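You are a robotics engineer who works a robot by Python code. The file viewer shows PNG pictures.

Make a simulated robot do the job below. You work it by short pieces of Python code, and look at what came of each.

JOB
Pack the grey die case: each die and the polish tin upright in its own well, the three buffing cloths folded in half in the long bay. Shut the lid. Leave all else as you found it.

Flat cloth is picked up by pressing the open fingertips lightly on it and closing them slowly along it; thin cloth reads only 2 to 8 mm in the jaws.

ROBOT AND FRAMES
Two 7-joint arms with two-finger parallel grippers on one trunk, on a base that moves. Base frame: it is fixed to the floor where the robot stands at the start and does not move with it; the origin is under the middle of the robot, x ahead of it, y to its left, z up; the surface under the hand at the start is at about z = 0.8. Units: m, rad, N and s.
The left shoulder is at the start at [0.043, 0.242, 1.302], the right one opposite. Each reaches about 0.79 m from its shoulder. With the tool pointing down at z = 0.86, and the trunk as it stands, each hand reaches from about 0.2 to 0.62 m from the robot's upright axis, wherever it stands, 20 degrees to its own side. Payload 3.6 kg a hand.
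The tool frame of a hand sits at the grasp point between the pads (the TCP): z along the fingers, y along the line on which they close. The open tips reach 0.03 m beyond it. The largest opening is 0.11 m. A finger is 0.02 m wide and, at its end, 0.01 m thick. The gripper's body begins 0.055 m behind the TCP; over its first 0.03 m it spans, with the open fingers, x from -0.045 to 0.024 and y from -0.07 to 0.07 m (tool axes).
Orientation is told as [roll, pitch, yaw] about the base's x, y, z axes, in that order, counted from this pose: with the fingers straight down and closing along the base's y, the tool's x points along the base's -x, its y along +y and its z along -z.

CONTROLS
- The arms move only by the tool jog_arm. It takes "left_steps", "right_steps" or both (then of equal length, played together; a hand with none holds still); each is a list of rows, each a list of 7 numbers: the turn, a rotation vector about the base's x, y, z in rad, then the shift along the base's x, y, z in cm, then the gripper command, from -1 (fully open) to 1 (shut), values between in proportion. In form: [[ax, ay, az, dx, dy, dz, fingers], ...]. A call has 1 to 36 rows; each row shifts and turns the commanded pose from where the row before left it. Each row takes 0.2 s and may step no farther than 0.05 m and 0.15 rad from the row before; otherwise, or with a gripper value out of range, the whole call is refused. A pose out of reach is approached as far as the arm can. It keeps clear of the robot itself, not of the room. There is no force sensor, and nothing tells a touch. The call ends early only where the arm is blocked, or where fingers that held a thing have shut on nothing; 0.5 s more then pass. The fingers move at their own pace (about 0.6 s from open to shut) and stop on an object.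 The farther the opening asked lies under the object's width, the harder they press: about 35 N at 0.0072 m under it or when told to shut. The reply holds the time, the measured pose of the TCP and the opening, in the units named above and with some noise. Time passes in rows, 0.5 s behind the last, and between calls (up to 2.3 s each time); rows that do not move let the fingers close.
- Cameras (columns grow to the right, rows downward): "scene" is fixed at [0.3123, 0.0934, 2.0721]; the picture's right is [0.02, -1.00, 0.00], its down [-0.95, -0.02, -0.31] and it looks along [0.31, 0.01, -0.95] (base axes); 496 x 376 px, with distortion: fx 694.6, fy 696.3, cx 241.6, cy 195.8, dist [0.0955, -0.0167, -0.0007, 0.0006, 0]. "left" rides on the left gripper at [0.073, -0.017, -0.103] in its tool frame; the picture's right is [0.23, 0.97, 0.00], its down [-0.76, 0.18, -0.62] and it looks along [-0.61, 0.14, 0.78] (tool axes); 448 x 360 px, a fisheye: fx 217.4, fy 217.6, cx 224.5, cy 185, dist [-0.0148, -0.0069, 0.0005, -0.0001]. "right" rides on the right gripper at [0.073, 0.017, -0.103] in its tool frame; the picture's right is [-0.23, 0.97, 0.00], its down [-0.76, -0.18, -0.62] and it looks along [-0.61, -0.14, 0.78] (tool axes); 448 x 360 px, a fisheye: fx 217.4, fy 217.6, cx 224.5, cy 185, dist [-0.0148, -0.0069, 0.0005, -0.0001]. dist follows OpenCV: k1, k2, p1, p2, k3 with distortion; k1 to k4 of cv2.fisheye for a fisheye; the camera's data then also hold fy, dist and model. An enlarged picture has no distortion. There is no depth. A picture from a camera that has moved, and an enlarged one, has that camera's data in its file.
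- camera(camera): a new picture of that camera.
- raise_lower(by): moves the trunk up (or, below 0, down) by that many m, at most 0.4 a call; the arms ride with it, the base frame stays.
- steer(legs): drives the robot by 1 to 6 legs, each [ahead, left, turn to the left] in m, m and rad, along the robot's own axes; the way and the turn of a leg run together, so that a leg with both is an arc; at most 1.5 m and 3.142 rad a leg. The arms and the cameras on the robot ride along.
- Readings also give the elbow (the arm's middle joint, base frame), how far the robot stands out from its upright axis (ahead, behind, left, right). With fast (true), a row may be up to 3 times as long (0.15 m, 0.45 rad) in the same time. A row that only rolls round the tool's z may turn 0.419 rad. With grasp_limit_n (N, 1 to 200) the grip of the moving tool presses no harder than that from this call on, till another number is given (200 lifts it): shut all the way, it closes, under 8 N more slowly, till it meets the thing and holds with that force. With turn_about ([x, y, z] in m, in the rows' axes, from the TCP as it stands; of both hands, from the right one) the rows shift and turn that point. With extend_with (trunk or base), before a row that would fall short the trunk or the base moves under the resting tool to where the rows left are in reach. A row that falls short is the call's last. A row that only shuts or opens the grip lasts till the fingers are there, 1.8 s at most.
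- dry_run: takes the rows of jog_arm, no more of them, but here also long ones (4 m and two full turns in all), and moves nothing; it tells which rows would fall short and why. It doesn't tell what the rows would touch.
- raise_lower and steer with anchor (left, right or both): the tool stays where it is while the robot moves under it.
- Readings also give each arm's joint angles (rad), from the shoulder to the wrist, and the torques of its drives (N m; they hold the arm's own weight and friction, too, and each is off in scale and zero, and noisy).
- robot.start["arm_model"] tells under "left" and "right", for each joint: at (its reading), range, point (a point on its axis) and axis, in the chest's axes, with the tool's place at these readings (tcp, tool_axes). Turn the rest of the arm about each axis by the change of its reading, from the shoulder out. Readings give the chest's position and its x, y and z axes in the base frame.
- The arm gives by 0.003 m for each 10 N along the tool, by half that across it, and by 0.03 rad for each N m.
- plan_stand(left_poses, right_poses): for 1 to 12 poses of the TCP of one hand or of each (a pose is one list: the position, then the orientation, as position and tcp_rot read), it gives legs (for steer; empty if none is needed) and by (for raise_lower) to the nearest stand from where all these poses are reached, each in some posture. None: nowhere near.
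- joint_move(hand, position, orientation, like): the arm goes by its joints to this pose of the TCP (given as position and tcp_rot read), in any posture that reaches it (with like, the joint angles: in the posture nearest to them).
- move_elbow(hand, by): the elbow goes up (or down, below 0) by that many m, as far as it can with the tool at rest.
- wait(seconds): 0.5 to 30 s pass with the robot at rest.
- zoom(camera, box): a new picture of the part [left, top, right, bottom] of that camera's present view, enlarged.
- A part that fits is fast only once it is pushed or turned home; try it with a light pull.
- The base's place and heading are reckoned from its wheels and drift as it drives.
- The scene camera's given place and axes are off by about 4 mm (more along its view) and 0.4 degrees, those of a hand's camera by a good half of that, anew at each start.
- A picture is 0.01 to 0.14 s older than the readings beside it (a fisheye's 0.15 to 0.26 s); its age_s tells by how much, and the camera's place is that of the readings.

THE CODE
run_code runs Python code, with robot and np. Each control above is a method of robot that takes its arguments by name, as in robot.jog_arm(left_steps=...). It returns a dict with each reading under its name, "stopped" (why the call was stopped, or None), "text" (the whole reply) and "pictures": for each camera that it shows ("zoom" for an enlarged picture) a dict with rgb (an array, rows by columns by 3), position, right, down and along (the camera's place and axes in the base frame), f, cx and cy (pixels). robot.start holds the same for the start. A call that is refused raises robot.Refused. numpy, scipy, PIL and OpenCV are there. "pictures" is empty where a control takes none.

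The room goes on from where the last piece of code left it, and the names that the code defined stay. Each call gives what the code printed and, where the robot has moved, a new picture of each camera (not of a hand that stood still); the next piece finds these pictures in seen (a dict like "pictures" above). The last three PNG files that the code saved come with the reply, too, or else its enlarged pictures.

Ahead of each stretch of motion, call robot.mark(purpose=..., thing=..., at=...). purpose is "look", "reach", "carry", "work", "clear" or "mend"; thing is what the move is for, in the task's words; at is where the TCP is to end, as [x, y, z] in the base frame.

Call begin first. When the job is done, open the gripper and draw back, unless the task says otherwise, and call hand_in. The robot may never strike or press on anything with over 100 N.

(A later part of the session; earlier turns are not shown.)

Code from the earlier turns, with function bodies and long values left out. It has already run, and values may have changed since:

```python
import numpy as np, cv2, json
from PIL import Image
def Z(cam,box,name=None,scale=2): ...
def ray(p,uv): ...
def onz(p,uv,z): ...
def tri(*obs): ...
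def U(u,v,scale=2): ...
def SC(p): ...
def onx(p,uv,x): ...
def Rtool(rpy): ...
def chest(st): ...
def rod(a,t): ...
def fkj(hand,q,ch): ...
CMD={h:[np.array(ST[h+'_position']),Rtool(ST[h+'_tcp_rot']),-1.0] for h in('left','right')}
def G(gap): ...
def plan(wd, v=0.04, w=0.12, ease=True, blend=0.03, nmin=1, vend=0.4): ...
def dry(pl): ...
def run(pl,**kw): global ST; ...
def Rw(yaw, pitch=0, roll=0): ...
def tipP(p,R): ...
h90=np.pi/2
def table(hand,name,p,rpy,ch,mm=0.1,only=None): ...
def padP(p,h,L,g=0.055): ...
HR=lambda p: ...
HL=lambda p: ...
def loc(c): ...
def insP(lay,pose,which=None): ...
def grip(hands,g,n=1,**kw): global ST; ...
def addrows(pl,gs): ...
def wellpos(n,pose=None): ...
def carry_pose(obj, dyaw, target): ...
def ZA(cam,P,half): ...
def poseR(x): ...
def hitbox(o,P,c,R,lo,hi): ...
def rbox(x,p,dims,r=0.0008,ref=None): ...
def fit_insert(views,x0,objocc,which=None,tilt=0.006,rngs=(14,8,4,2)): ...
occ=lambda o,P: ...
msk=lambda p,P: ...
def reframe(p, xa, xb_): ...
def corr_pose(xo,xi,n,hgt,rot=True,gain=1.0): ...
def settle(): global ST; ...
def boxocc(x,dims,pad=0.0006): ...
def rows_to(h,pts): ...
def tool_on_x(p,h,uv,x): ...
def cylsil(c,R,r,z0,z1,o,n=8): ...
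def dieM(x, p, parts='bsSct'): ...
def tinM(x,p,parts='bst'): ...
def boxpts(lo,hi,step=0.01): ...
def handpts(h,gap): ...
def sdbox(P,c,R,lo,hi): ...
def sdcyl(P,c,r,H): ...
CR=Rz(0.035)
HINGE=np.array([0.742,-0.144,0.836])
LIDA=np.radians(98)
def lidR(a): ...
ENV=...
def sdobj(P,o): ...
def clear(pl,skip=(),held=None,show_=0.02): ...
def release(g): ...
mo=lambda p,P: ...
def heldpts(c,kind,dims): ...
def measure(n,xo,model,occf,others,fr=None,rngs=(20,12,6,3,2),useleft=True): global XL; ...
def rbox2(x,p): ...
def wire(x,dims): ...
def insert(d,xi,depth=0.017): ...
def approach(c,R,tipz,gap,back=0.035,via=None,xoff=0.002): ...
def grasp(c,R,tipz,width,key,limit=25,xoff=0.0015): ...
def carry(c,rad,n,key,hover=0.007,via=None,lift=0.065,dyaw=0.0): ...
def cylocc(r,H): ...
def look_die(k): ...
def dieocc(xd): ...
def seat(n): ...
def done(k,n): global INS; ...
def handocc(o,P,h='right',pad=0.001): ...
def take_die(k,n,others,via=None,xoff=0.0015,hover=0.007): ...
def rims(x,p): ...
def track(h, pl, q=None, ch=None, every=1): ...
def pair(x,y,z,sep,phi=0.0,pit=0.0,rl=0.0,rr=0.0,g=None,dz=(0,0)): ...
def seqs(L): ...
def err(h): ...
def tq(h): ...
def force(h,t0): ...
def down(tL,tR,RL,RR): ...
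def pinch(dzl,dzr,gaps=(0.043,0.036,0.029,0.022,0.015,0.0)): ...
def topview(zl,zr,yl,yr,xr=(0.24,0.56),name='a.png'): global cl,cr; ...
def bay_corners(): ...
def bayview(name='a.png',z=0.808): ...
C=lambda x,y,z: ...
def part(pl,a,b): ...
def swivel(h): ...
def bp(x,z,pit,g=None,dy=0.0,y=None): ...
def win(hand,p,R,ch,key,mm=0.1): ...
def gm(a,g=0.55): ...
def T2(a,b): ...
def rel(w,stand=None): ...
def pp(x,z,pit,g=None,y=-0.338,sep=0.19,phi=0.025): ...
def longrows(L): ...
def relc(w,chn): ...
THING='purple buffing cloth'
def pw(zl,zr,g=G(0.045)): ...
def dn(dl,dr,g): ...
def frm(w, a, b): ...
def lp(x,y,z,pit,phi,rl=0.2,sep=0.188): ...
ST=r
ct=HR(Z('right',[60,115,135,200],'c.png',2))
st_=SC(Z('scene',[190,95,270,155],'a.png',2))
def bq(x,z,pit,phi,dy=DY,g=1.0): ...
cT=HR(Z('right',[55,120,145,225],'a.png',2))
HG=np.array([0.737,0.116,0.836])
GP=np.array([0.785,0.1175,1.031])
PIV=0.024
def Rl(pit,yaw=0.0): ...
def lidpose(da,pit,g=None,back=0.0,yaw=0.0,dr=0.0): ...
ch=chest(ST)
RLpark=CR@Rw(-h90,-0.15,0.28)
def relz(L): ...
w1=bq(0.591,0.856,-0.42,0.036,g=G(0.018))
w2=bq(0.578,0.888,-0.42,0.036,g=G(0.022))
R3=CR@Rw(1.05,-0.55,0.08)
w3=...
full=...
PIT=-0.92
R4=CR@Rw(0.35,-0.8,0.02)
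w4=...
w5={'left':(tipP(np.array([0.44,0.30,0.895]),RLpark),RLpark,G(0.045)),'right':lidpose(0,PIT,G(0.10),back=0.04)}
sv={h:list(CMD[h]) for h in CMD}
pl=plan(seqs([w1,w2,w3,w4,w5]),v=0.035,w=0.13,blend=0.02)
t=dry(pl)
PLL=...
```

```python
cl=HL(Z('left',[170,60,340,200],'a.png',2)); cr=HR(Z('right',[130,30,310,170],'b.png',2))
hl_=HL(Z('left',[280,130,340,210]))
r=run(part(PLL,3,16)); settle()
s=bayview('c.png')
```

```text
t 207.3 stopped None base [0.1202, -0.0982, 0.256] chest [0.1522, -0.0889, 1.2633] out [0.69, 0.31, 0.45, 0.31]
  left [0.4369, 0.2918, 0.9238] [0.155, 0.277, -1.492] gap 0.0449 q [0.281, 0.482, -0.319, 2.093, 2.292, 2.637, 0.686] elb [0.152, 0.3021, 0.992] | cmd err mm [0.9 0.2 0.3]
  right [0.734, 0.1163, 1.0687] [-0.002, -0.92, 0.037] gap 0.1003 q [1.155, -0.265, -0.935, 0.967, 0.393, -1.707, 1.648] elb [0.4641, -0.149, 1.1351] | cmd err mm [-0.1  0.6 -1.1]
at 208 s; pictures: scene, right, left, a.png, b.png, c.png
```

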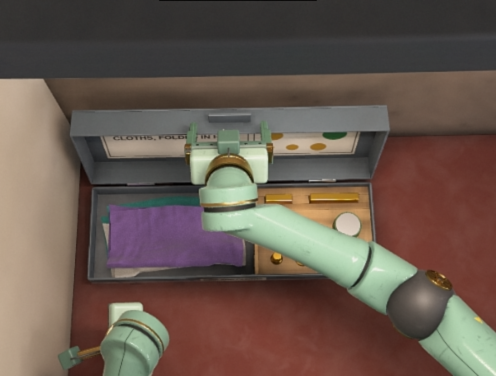

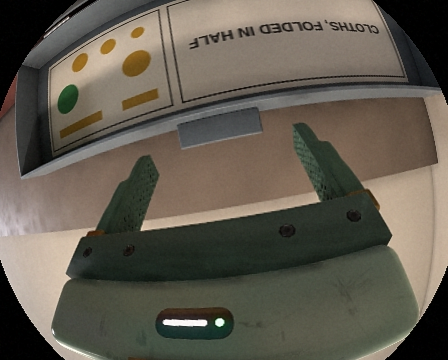

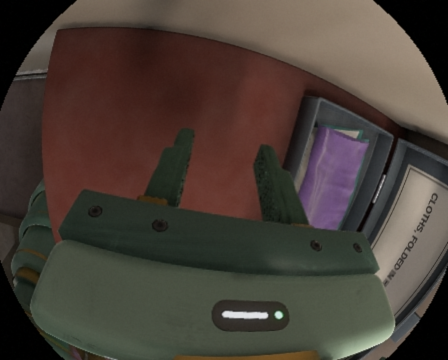

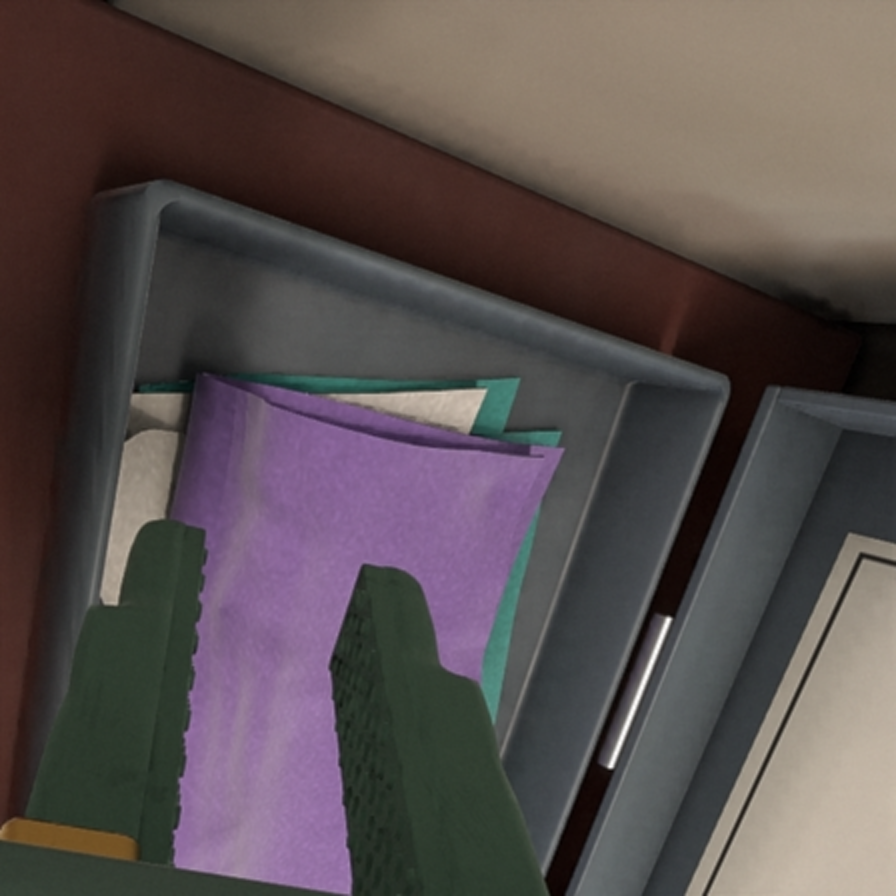

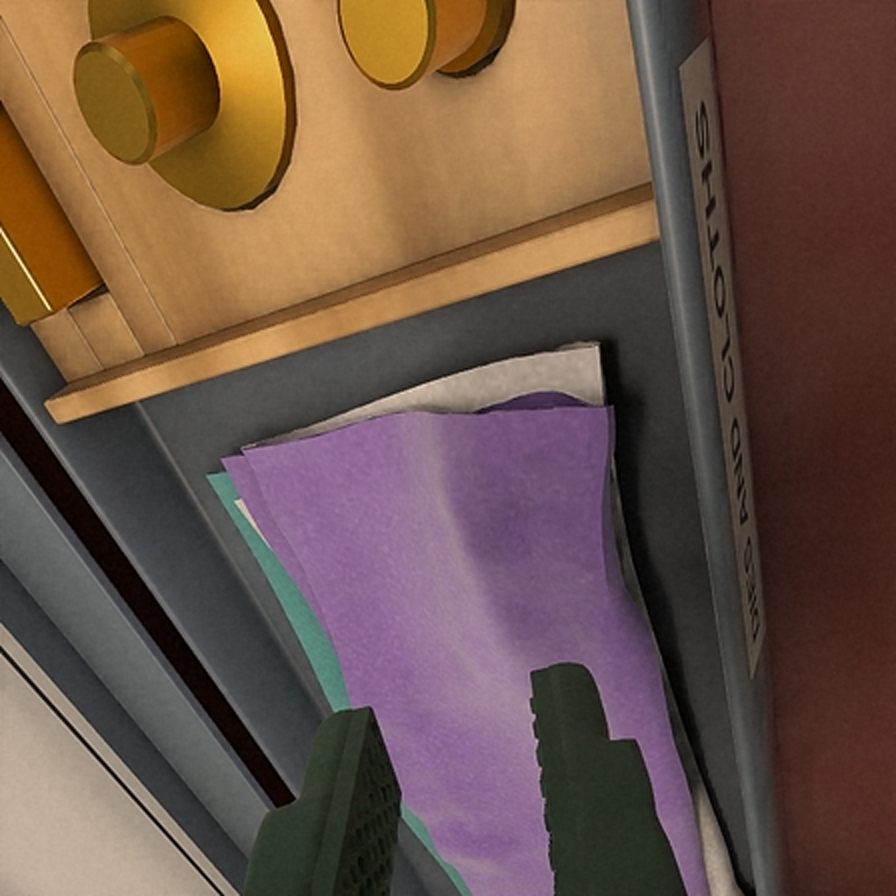

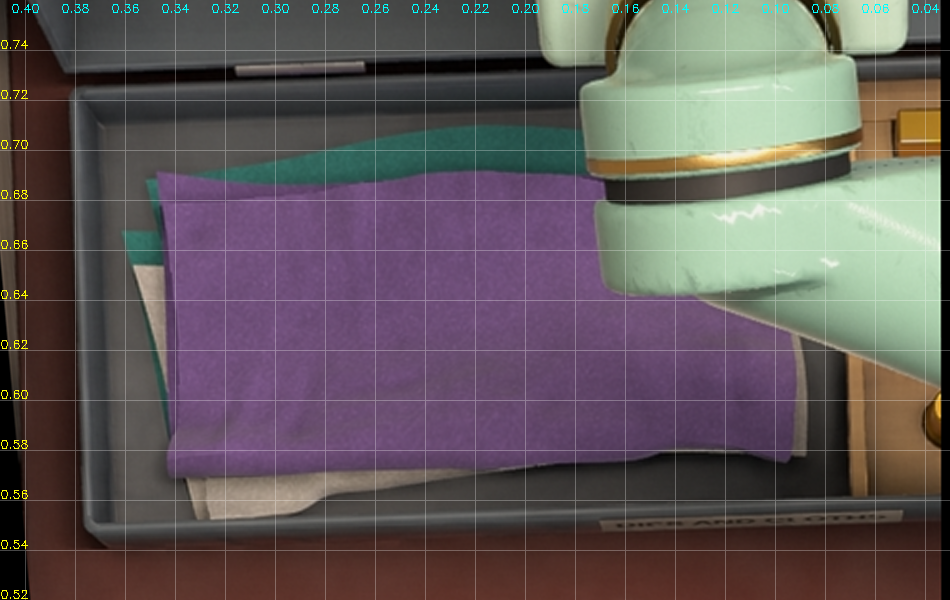

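```python
c3=HR(Z('right',[160,85,280,170],'a.png',2)); c4=HR(Z('right',[10,0,150,110],'b.png',2))
s3=SC(Z('scene',[180,100,280,175],'c.png',2))
```

```text
at 208 s; pictures: a.png, b.png, c.png
```

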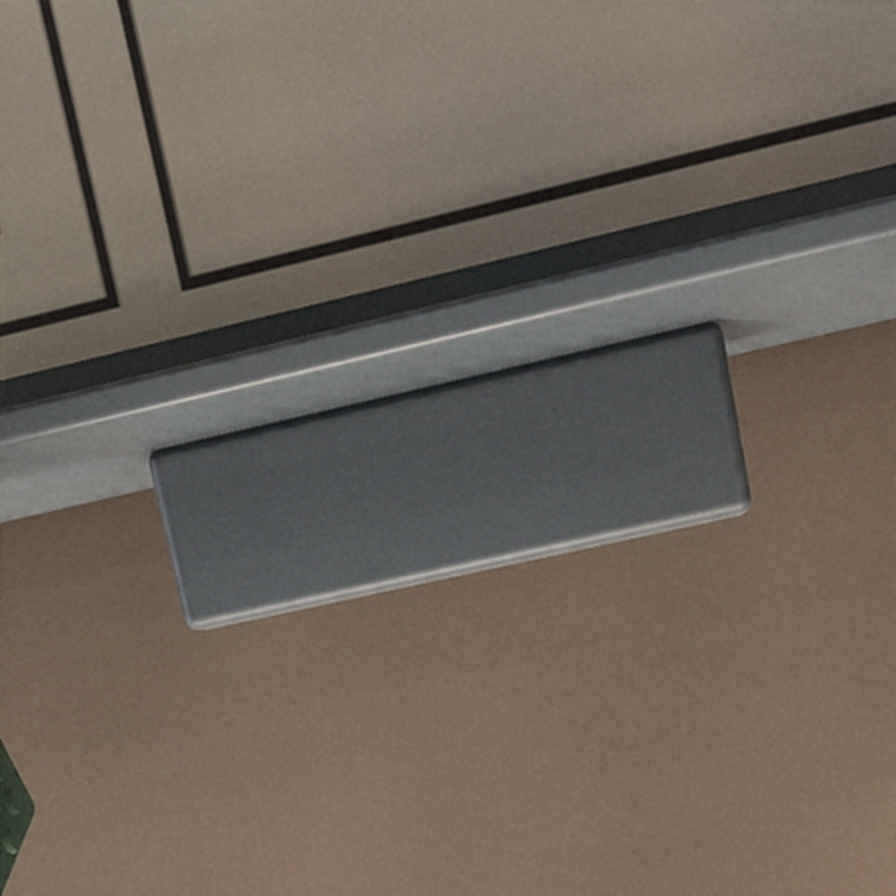

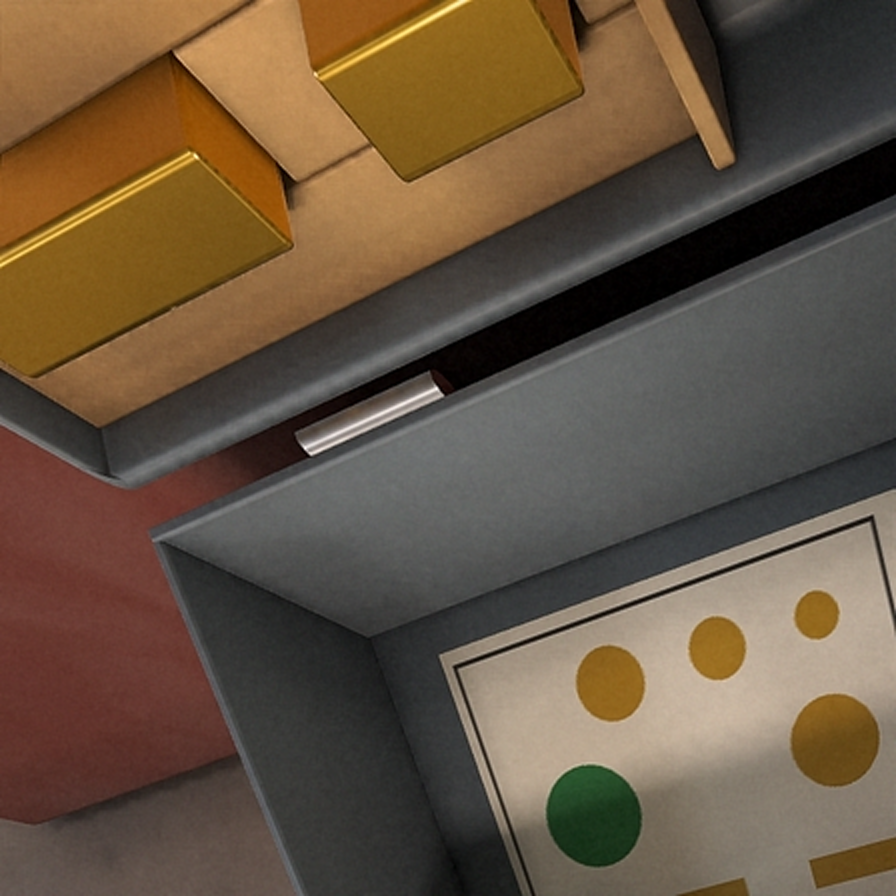

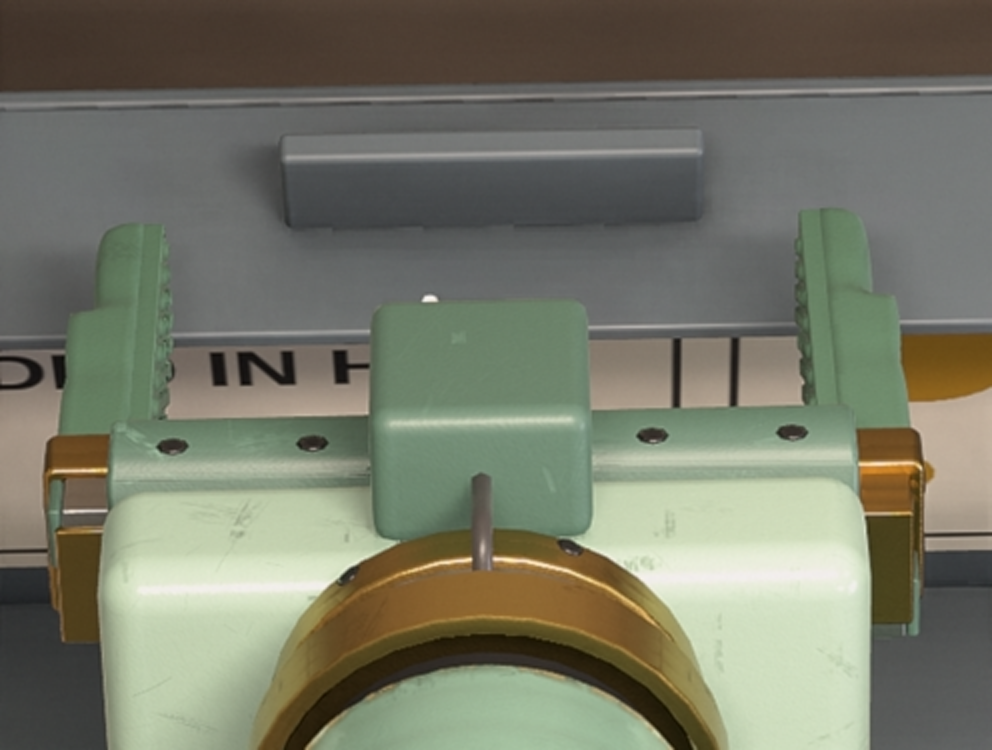

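```python
s4=SC(Z('scene',[300,160,385,205],'a.png',2))
for n,a,b in[('top-right',(190,622),(703,153)),('bot-right',(151,453),(701,220)),('bot-left',(721,323),(287,228)),('top-left',(748,503),(281,160))]:
    print(n,tri((c3,U(*a)),(s3,U(*b))), np.round(onx(c3,U(*a),0.78),4))
p=np.array(ST['right_position']); R=Rtool(ST['right_tcp_rot'])
for uv,sy in[((163,224),1),((800,210),-1)]:
    X=p+R@[-0.01,sy*0.0502,0.03]; print('fk',np.round(X,4),'scene',np.round(onz(s3,U(*uv),X[2]),4))
# depth of tab from its known size
a,b=ray(c3,U(151,453)),ray(c3,U(721,323)); print(c3['position'],a,b)
print('rim',np.round(onz(s3,U(640,330),1.021),4),'back',np.round(onz(s3,U(640,84),1.013),4))
```

```text
top-right (array([0.776 , 0.0838, 1.0397]), array([0.0009, 0.0009])) [0.78   0.0836 1.039 ]
bot-right (array([0.7724, 0.0838, 1.0207]), array([0.001, 0.001])) [0.78   0.0826 1.0185]
bot-left (array([0.7694, 0.1504, 1.0211]), array([0.0009, 0.0009])) [0.78   0.1508 1.0177]
top-left (array([0.7734, 0.1506, 1.0397]), array([0.0011, 0.0011])) [0.78   0.1502 1.0384]
fk [0.762  0.1675 1.0583] scene [0.7535 0.1691 1.0583]
fk [0.7656 0.0672 1.0584] scene [0.7576 0.0675 1.0584]
[0.6105 0.1308 1.0724] [ 0.9198 -0.2614 -0.2925] [ 0.9458  0.1113 -0.305 ]
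rim [0.7521 0.0927 1.021 ] back [0.8    0.0933 1.013 ]
at 208 s; pictures: a.png
```

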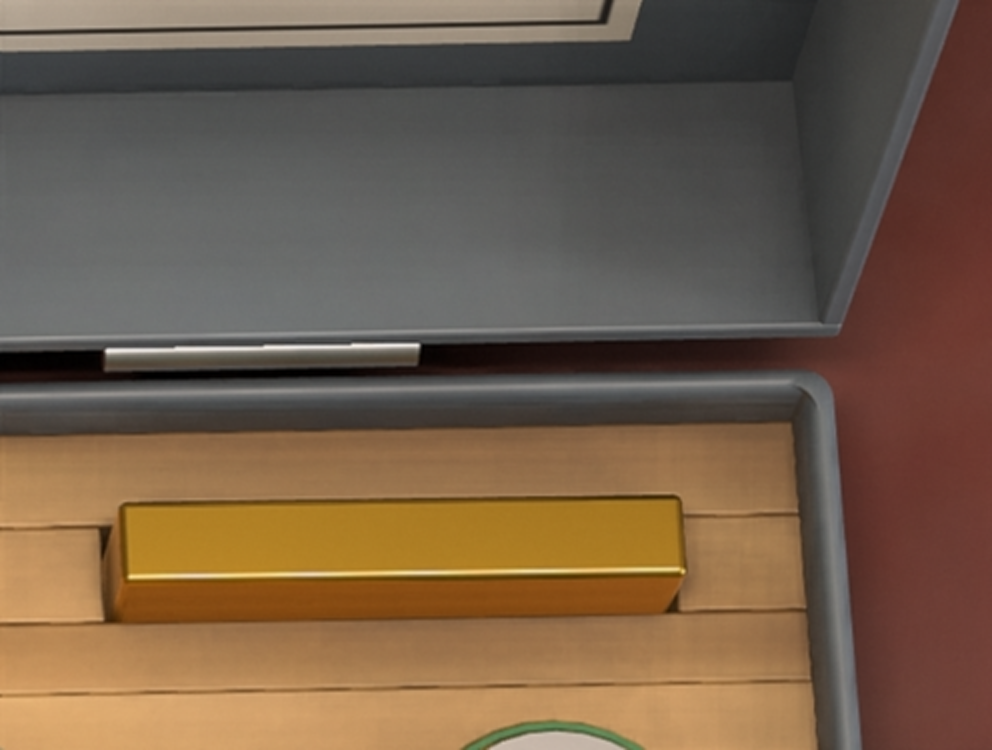

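```python
def sh(p): q=dict(p); q['position']=p['position']+np.array([0.008,-0.001,0]); return q
T={}
for n,a,b in[('top-right',(190,622),(703,153)),('bot-right',(151,453),(701,220)),('bot-left',(721,323),(287,228)),('top-left',(748,503),(281,160))]:
    T[n]=tri((c3,U(*a)),(sh(s3),U(*b))); print(n,T[n])
print('pin L',tri((c4,U(441,384)),(sh(s4),U(104,360))),'pin R',tri((c4,U(303,445)),(sh(s4),U(420,354))))
print('pin on z', np.round(onz(sh(s4),U(104,360),0.834),4),np.round(onz(sh(s4),U(420,354),0.834),4),np.round(onz(c4,U(441,384),0.834),4),np.round(onz(c4,U(303,445),0.834),4))
print('lid corner',tri((c4,U(152,540)),(sh(s4),U(839,332))),np.round(onz(sh(s4),U(839,332),0.838),4))
print('case corner', np.round(onz(sh(s4),U(825,378),0.834),4), np.round(onz(c4,U(128,487),0.834),4))
s5=sh(SC(Z('scene',[60,95,400,300],'a.png',3)))
```

```text
top-right (array([0.7844, 0.0821, 1.0381]), array([0.0003, 0.0003]))
bot-right (array([0.7813, 0.082 , 1.018 ]), array([0.0002, 0.0002]))
bot-left (array([0.7786, 0.1505, 1.0182]), array([0., 0.]))
top-left (array([0.7821, 0.1506, 1.038 ]), array([0.0002, 0.0002]))
pin L (array([ 0.7402, -0.0292,  0.845 ]), array([0.0013, 0.0013])) pin R (array([ 0.7416, -0.0796,  0.8454]), array([0.001, 0.001]))
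pin on z [ 0.7426 -0.0307  0.834 ] [ 0.7445 -0.0814  0.834 ] [ 0.7479 -0.0368  0.834 ] [ 0.7493 -0.0901  0.834 ]
lid corner (array([ 0.7442, -0.1451,  0.8519]), array([0.001, 0.001])) [ 0.7479 -0.148   0.838 ]
case corner [ 0.7415 -0.1462  0.834 ] [ 0.7451 -0.1497  0.834 ]
at 208 s; pictures: a.png
```

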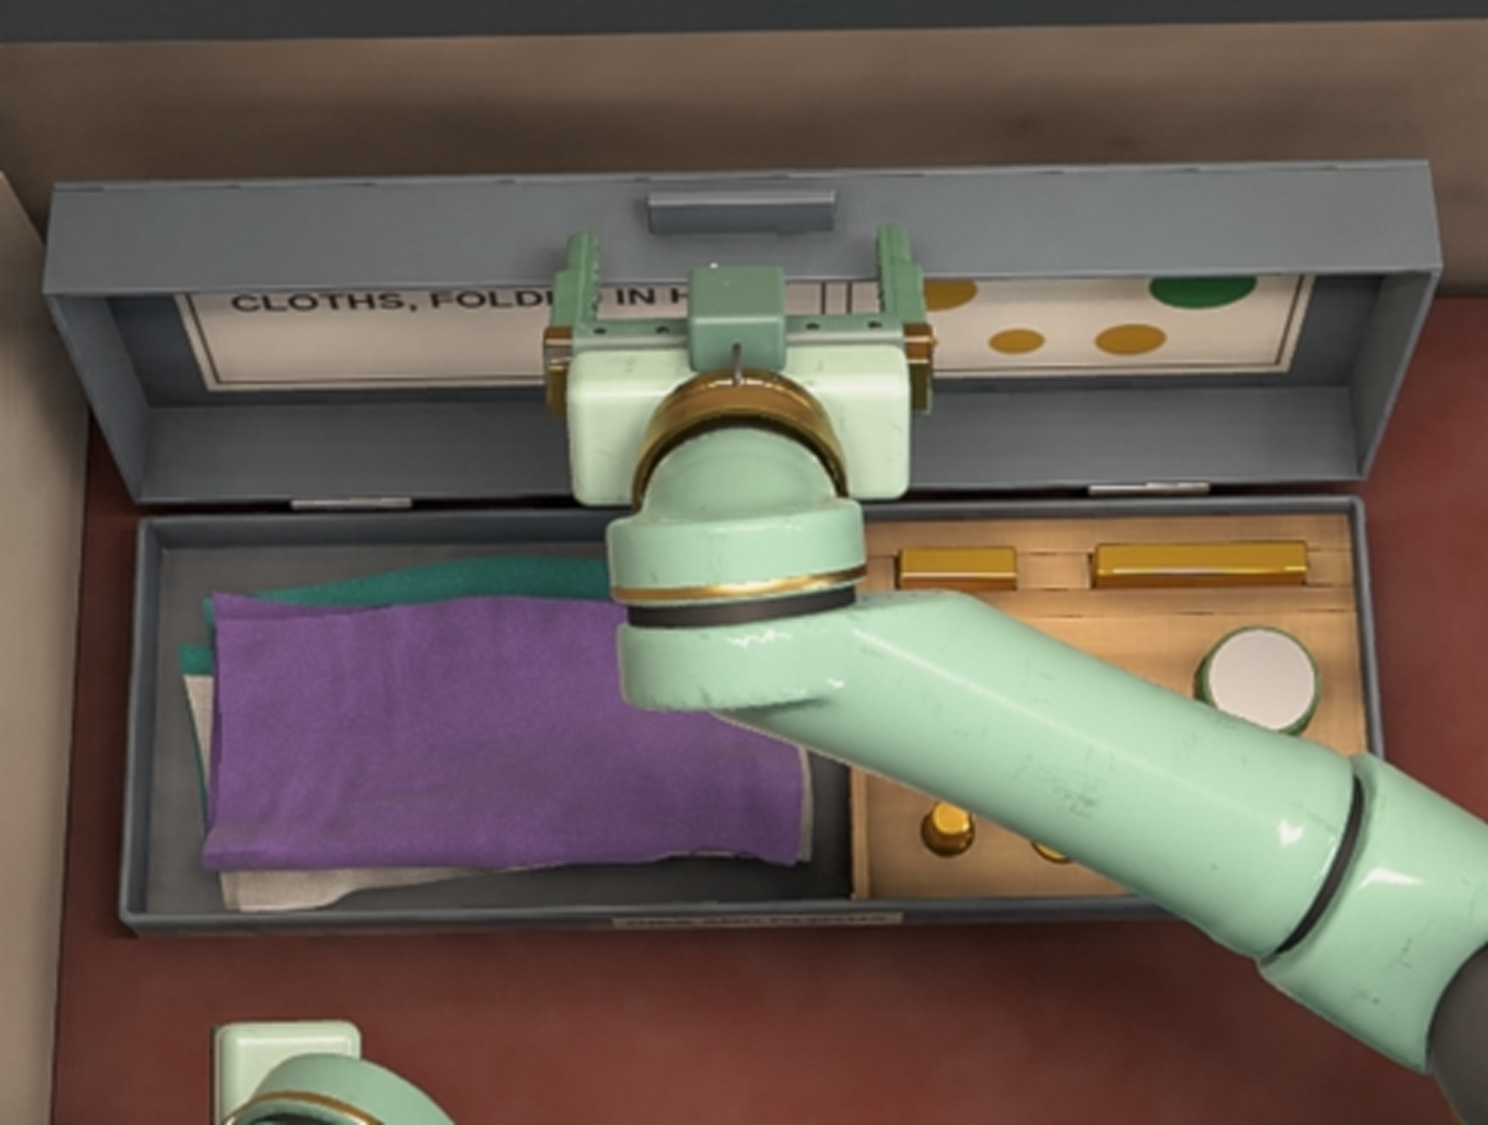

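```python
print('front rim',np.round(onz(s5,U(750,908,3),0.834),4),np.round(onz(s5,U(750,900,3),0.834),4),'pinL',np.round(onz(s5,U(352,504,3),0.837),4),'pinR',np.round(onz(s5,U(1148,490,3),0.837),4))
b0=(T['bot-right'][0]+T['bot-left'][0])/2; b1=(T['top-right'][0]+T['top-left'][0])/2; u=(b1-b0)/np.linalg.norm(b1-b0); n=np.array([u[2],0.035*u[2],-u[0]])
PIV=0.023
GP=b0+u*0.0155+n*0.0025; HG=np.array([0.7365,0.1148,0.8375]); print(np.round(GP,4),np.round(u,3))
pl=plan({'right':[lidpose(0,PIT,G(0.085))]},v=0.015,w=0.1)
R=pl['right']['Q'][-1]; P=pl['right']['P'][-1]
for c in([0.01,0,0.03],[-0.01,0,0.03],[0.011,0,0.012]): print('corner over wall',round(float((P+R@c-b0)@u),4))
t=dry(pl); print(len(pl['right']['rows']),t)
if 'every row' in t:
    robot.mark(purpose='reach',thing='lid of the die case',at=list(map(float,P)))
    r=run(pl); settle(); t0r=tq('right')
    c3=HR(Z('right',[110,85,330,220],'a.png',2)); s3=SC(Z('scene',[180,85,280,160],'b.png',2))
```

```text
front rim [0.5602 0.1114 0.834 ] [0.5635 0.1114 0.834 ] pinL [0.731  0.2842 0.837 ] pinR [ 0.7428 -0.0549  0.837 ]
[0.7849 0.1164 1.033 ] [0.163 0.005 0.987]
corner over wall 0.0034
corner over wall 0.0211
corner over wall 0.0109
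4 every row is in reach
t 209.4 stopped None base [0.1202, -0.0982, 0.256] chest [0.1522, -0.0889, 1.2633] out [0.72, 0.31, 0.45, 0.31]
  right [0.7663, 0.1161, 1.0458] [-0.007, -0.918, 0.038] gap 0.0845 q [1.229, -0.3, -0.976, 0.709, 0.356, -1.471, 1.59] elb [0.4651, -0.1368, 1.1548] | cmd err mm [-0.4  0.3 -1.1]
at 210 s; pictures: scene, right, a.png, b.png
```

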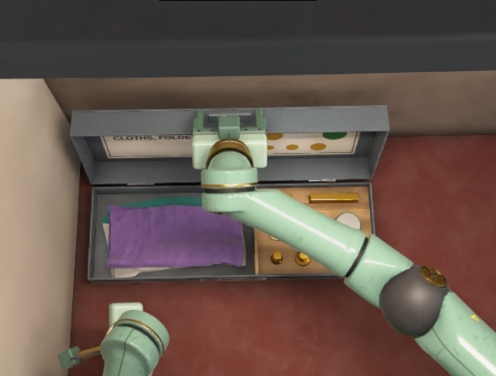

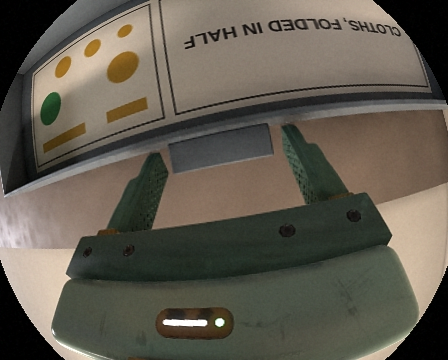

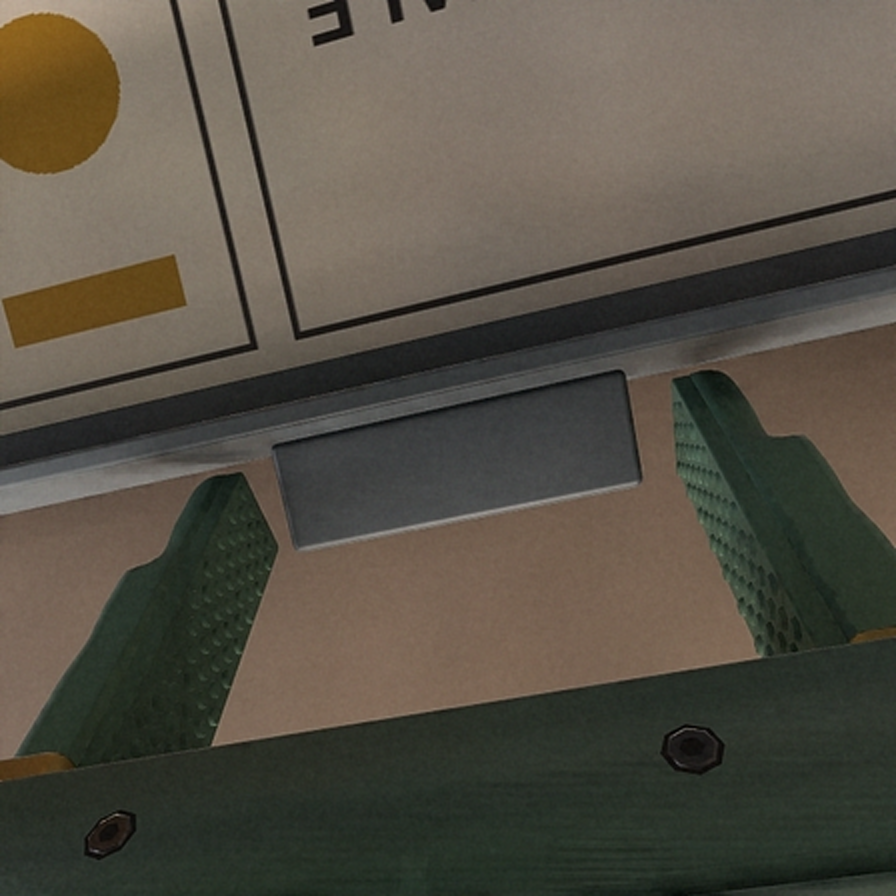

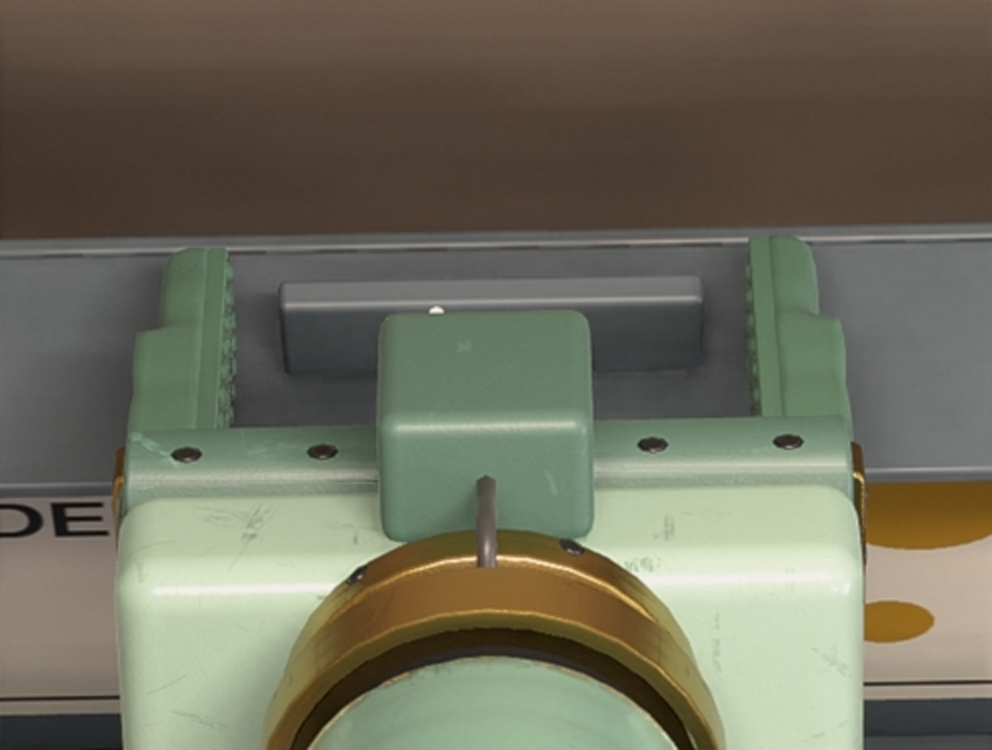

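```python
zs={}
for k,c in dict(tl=(71,137),bl=(92,186),tr=(388,130),br=(371,181),fl=(89,278),fr=(378,273)).items():
    zs[k]=sh(SC(Z('scene',[c[0]-16,c[1]-12,c[0]+16,c[1]+12])))
Image.fromarray(np.vstack([np.hstack([gm(zs[k]['rgb'],0.8)[:370] for k in ks]) for ks in(('tl','tr'),('bl','br'),('fl','fr'))])).save('a.png')
print(zs['tl']['rgb'].shape)
```

```text
(375, 496, 3)
at 210 s; pictures: a.png
```

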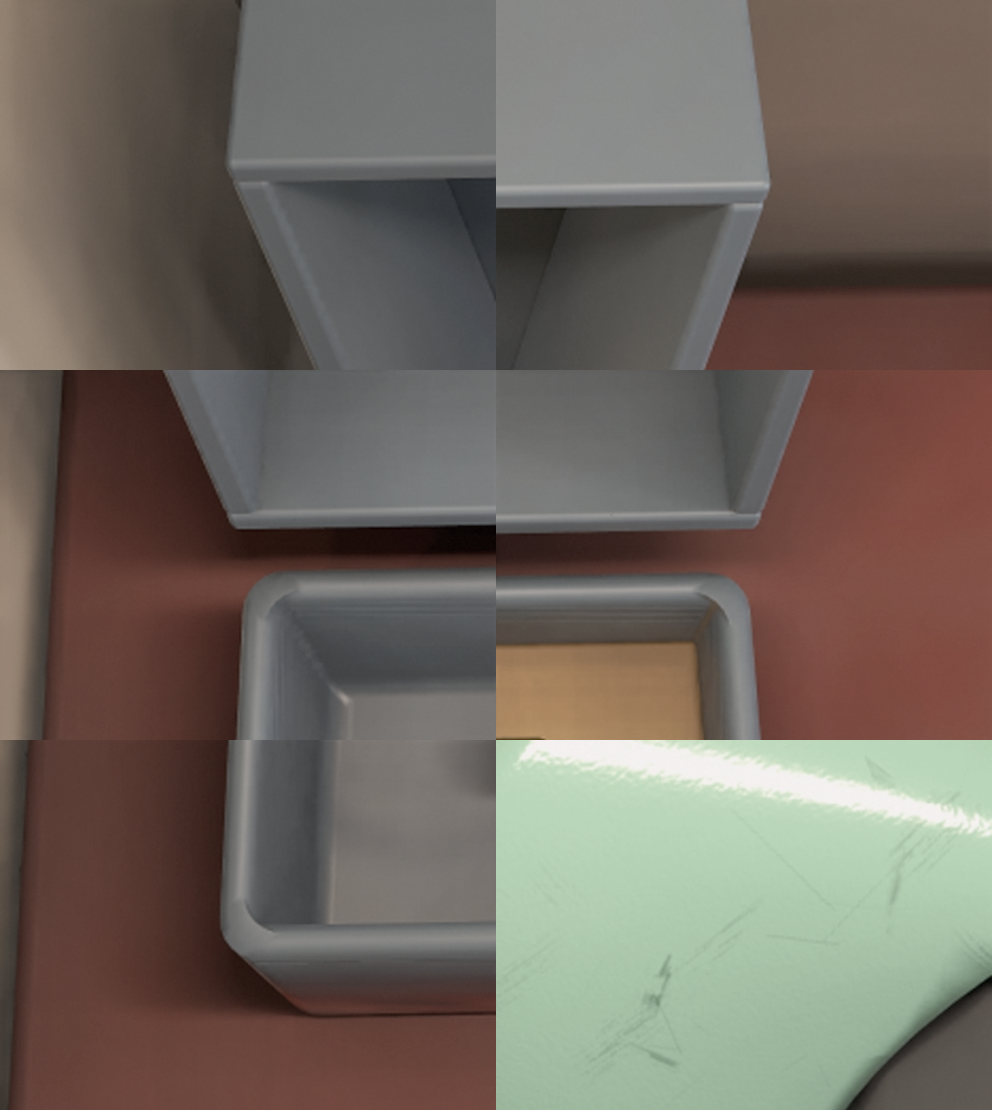

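```python
from scipy.optimize import brentq
px=dict(tl=(226,160),tr=(770-496,184),bl=(231,529-370),br=(760-496,528-370))
def wid(a,b,z,pa=None,pb=None): A=onz(zs[a],pa or px[a],z);B=onz(zs[b],pb or px[b],z); return np.linalg.norm(A-B),(A+B)/2
for zr in(0.834,0.838):
    Wc,mc=wid('bl','br',zr-0.002,(244,571-370),(748-496,573-370))
    zb=brentq(lambda z:wid('bl','br',z)[0]-Wc,0.8,0.9); zt=brentq(lambda z:wid('tl','tr',z)[0]-Wc,0.9,1.1)
    mb=wid('bl','br',zb)[1]; mt=wid('tl','tr',zt)[1]; d=mt-mb
    fl=onz(zs['fl'],(220,953-740),zr-0.002); bl=onz(zs['bl'],(244,571-370),zr-0.002)
    print('W',round(Wc,4),'back mid',np.round(mc,4),'lid bottom',np.round(mb,4),'top',np.round(mt,4),'L',round(np.linalg.norm(d),4),'ang',round(90+np.degrees(np.arctan2(d[0],d[2])),1),'case depth',round(np.linalg.norm(fl-bl),4))
```

```text
W 0.524 back mid [0.7345 0.114  0.832 ] lid bottom [0.7371 0.114  0.8407] top [0.7634 0.1155 1.0128] L 0.1741 ang 98.7 case depth 0.1748
W 0.5223 back mid [0.7332 0.1139 0.836 ] lid bottom [0.7358 0.1139 0.8447] top [0.7619 0.1154 1.0162] L 0.1735 ang 98.7 case depth 0.1743
at 210 s; pictures: none, as the robot has not moved
```

```python
HG=np.array([0.7354,0.1148,0.8448])
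robot.mark(purpose='reach',thing='lid of the die case',at=list(map(float,CMD['right'][0])))
r=grip('right',1.0,grasp_limit_n=15)
def arc(a0,a1,v=0.022,vend=0.4,**kw):
    n=max(2,int((a1-a0)/0.04))
    return plan({'right':[lidpose(a,PIT,1.0,**kw) for a in np.linspace(a0,a1,n+1)[1:]]},v=v,blend=0,vend=vend)
def F3(h,t0):
    J=fkj(h,ST[h+'_joint angles'],chest(ST))[3]; return np.round(-np.linalg.lstsq(J[:3].T,tq(h)-t0,rcond=None)[0],1)
pl=arc(0,1.1)
t=dry(pl); print(len(pl['right']['rows']),t,ST['right_finger_gap'])
if 'every row' in t and 0.06<ST['right_finger_gap']<0.075:
    robot.mark(purpose='work',thing='lid of the die case',at=list(map(float,lidpose(1.72,PIT)[0])))
    r=run(pl); settle()
    c3=HR(Z('right',[110,85,330,220],'a.png',2)); s5=sh(SC(Z('scene',[60,95,400,300],'b.png',2)))
```

```text
t 211.3 stopped None base [0.1202, -0.0982, 0.256] chest [0.152, -0.0891, 1.2633] out [0.72, 0.31, 0.45, 0.31]
  right [0.7659, 0.1159, 1.0458] [-0.007, -0.922, 0.04] gap 0.0698 q [1.225, -0.298, -0.976, 0.714, 0.353, -1.471, 1.592] elb [0.4651, -0.1368, 1.1548] | cmd err mm [-0.8  0.1 -1.1]
12 every row is in reach 0.0698
t 214.1 stopped None base [0.1202, -0.0981, 0.256] chest [0.1519, -0.0879, 1.2635] out [0.53, 0.31, 0.45, 0.31]
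  right [0.5704, 0.1107, 0.9866] [0.0, -0.922, 0.035] gap 0.0698 q [0.703, -0.248, -1.094, 1.449, 0.251, -2.084, 1.93] elb [0.3819, -0.1729, 1.0281] | cmd err mm [-1.6  1.7 -1.7]
at 215 s; pictures: scene, right, a.png, b.png
```

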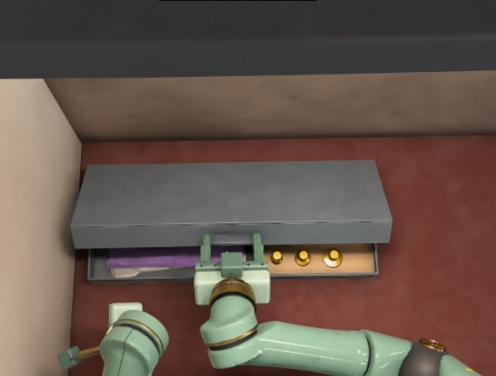

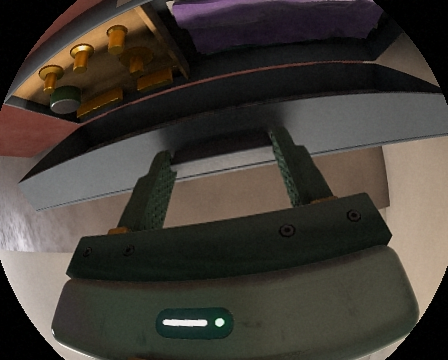

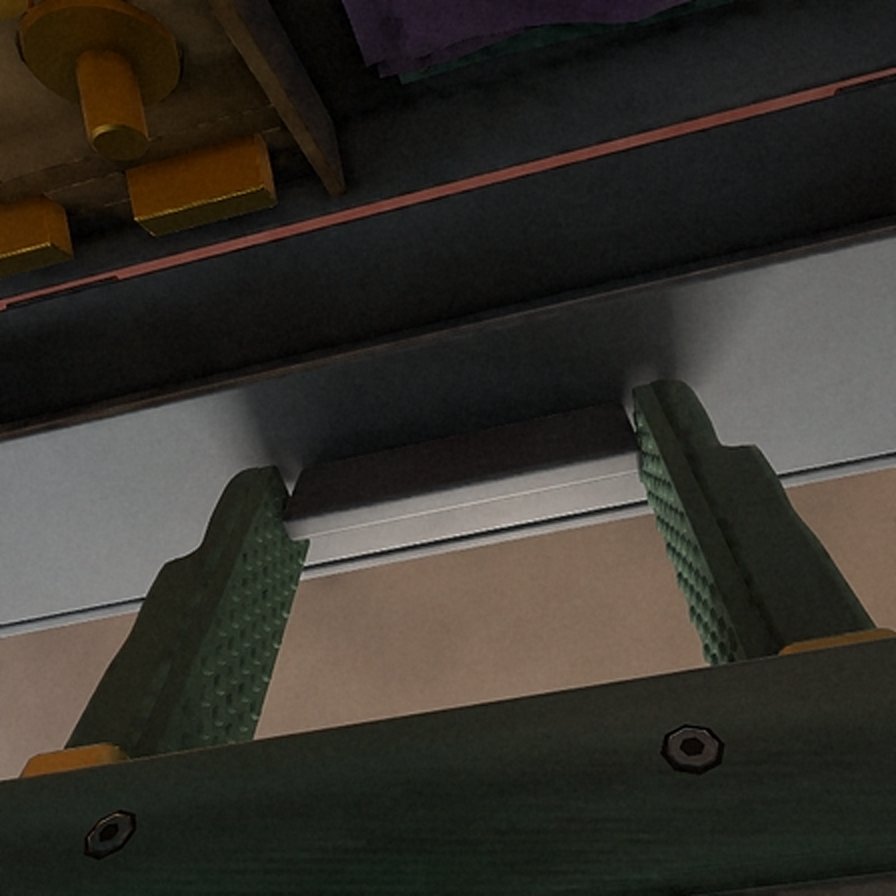

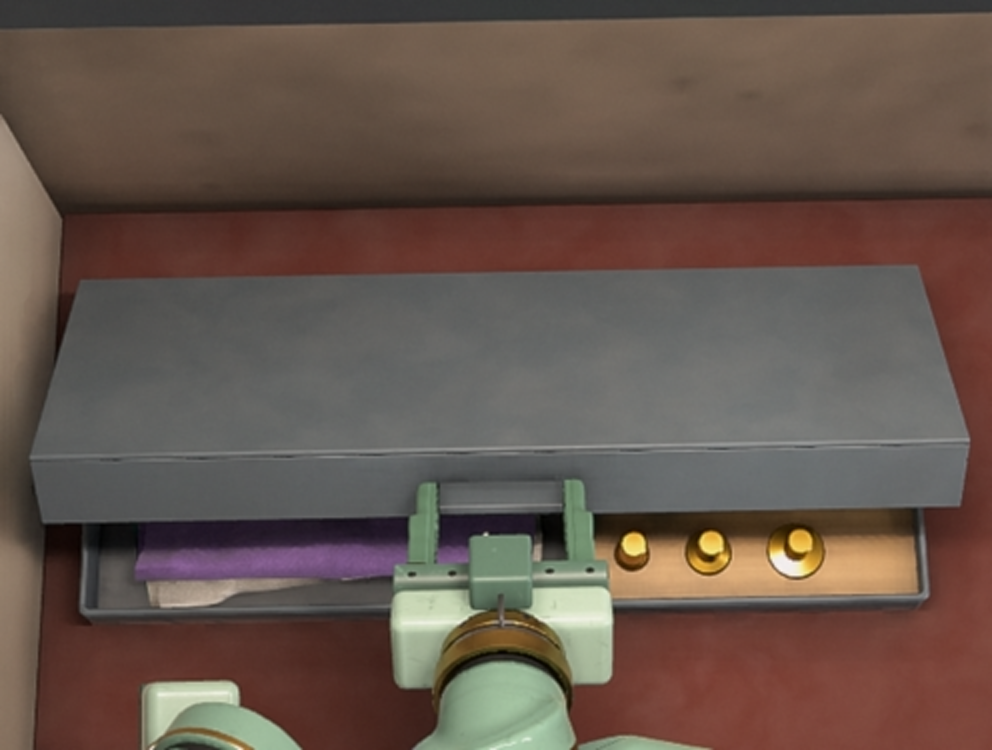

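```python
pl=arc(1.1,1.715,v=0.018,vend=0.25)
t=dry(pl); print(len(pl['right']['rows']),t)
sv=dict(ENV); clear(pl,skip=('lid',),show_=0.05)
if 'every row' in t:
    robot.mark(purpose='work',thing='lid of the die case',at=list(map(float,pl['right']['P'][-1])))
    r=run(pl); settle(); t1=tq('right'); print(np.round(err('right')*1000,1))
    c3=HR(Z('right',[110,60,330,220],'a.png',2)); c5=HL(Z('left',[270,70,448,300],'b.png',2)); s5=sh(SC(Z('scene',[60,95,400,300],'c.png',2)))
```

```text
9 every row is in reach
clearance mm (row): {'r/fing/case': (23.6, 8), 'r/fing/insert': (46.4, 8)}
t 216.6 stopped None base [0.1202, -0.0981, 0.256] chest [0.152, -0.0881, 1.2633] out [0.48, 0.31, 0.45, 0.3]
  right [0.522, 0.1097, 0.8801] [0.005, -0.92, 0.031] gap 0.0701 q [0.623, -0.215, -1.328, 1.278, 0.173, -1.925, 2.149] elb [0.362, -0.1861, 1.0091] | cmd err mm [-1.9  2.4 -0.6]
[-1.8  2.3 -0.6]
at 217 s; pictures: scene, right, a.png, b.png, c.png
```

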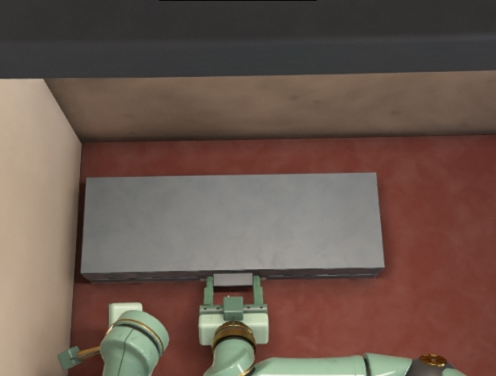

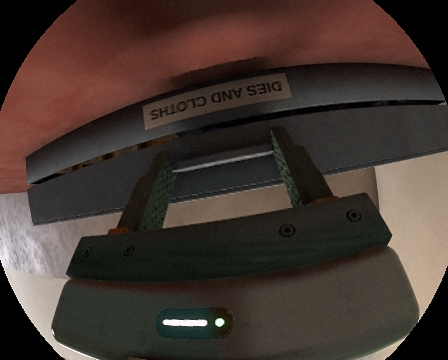

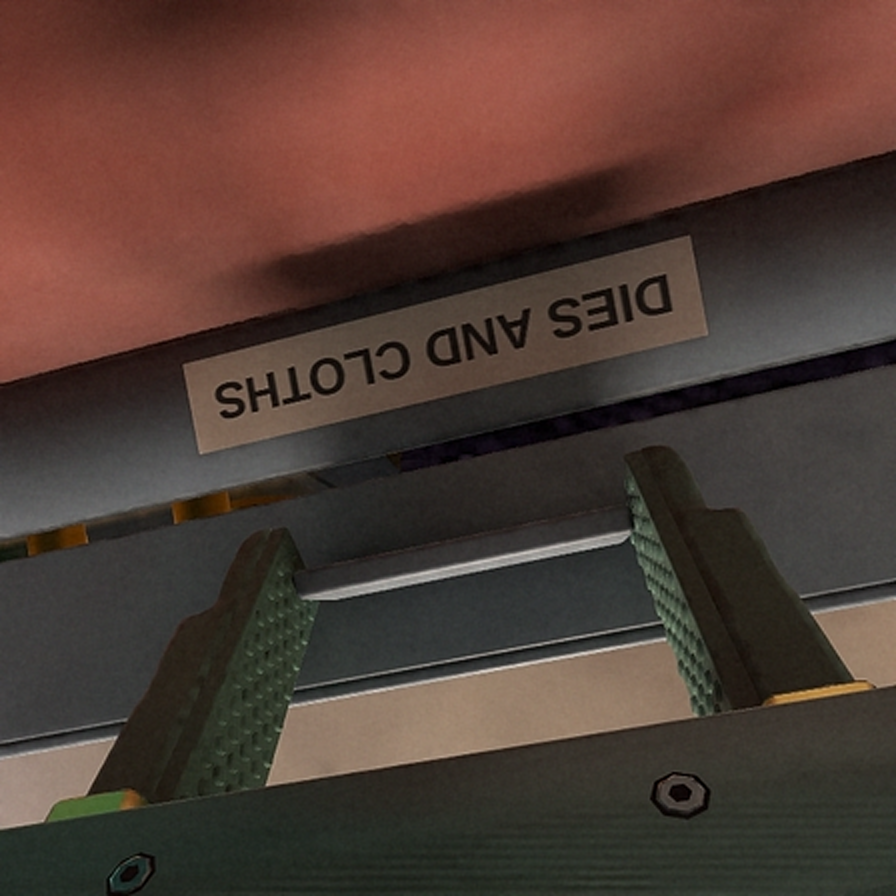

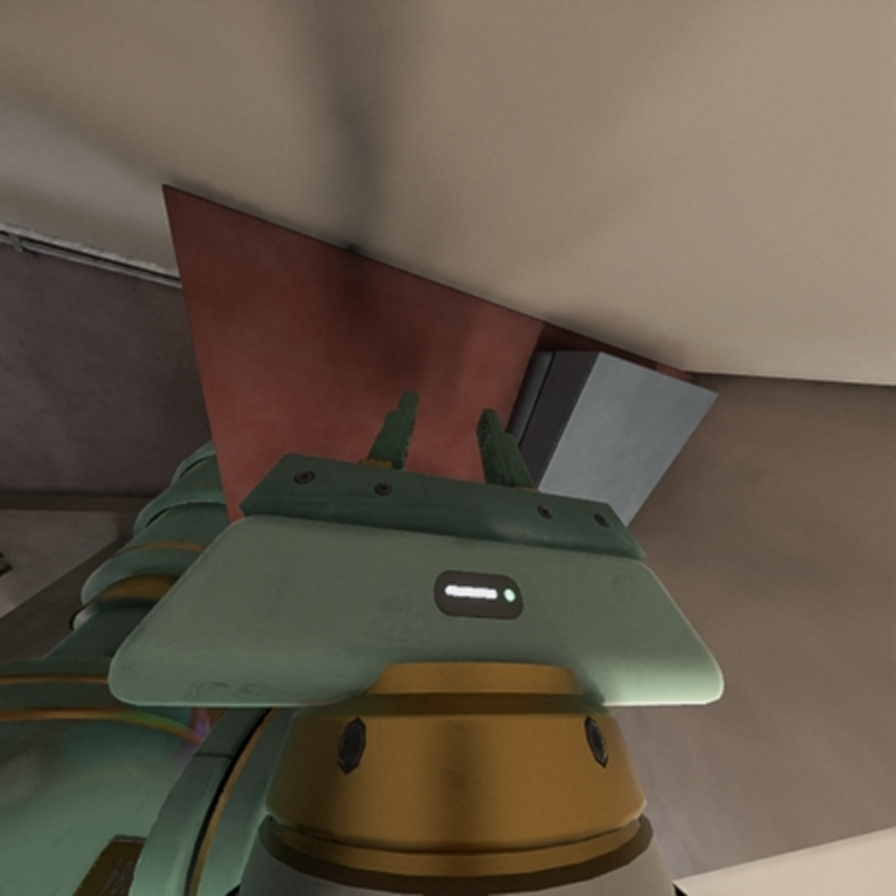

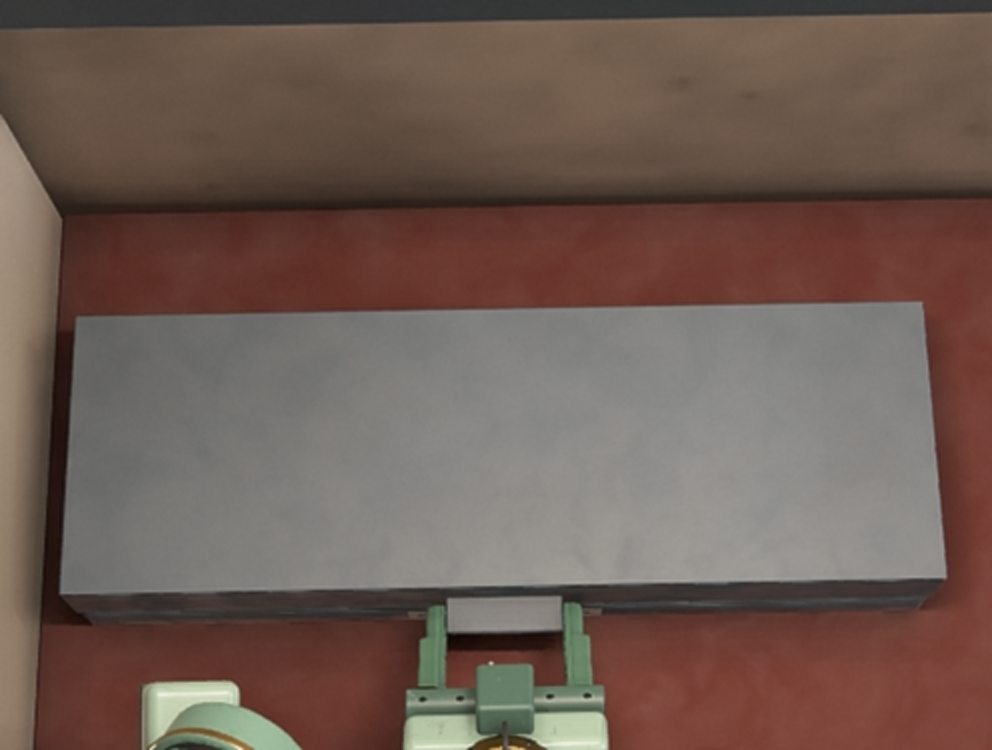

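```python
print('gap',np.round(onx(c3,U(450,443),0.560),4),np.round(onx(c3,U(453,465),0.560),4))
p=CMD['right'][0]+np.array([-0.0005,0.001,-0.008])
pl=plan({'right':[(p,CMD['right'][1],1.0)]},v=0.004)
robot.mark(purpose='work',thing='lid of the die case',at=list(map(float,p)))
r=run(pl); settle(); print(round(force('right',t1),1),np.round(err('right')*1000,1))
c3=HR(Z('right',[110,60,330,220],'a.png',2)); c6=HR(Z('right',[20,120,150,230],'b.png',2)); c7=HR(Z('right',[320,60,448,170],'c.png',2))
```

```text
gap [0.56   0.1105 0.8391] [0.56   0.1102 0.8443]
t 218.1 stopped None base [0.1202, -0.0982, 0.256] chest [0.1511, -0.0893, 1.2634] out [0.48, 0.31, 0.45, 0.3]
  right [0.5214, 0.1095, 0.8745] [0.005, -0.923, 0.031] gap 0.0698 q [0.623, -0.218, -1.337, 1.253, 0.161, -1.902, 2.154] elb [0.3611, -0.1851, 1.009] | cmd err mm [-2.   1.2  1.8]
5.8 [-2.   1.1  1.7]
at 219 s; pictures: scene, right, a.png, b.png, c.png
```

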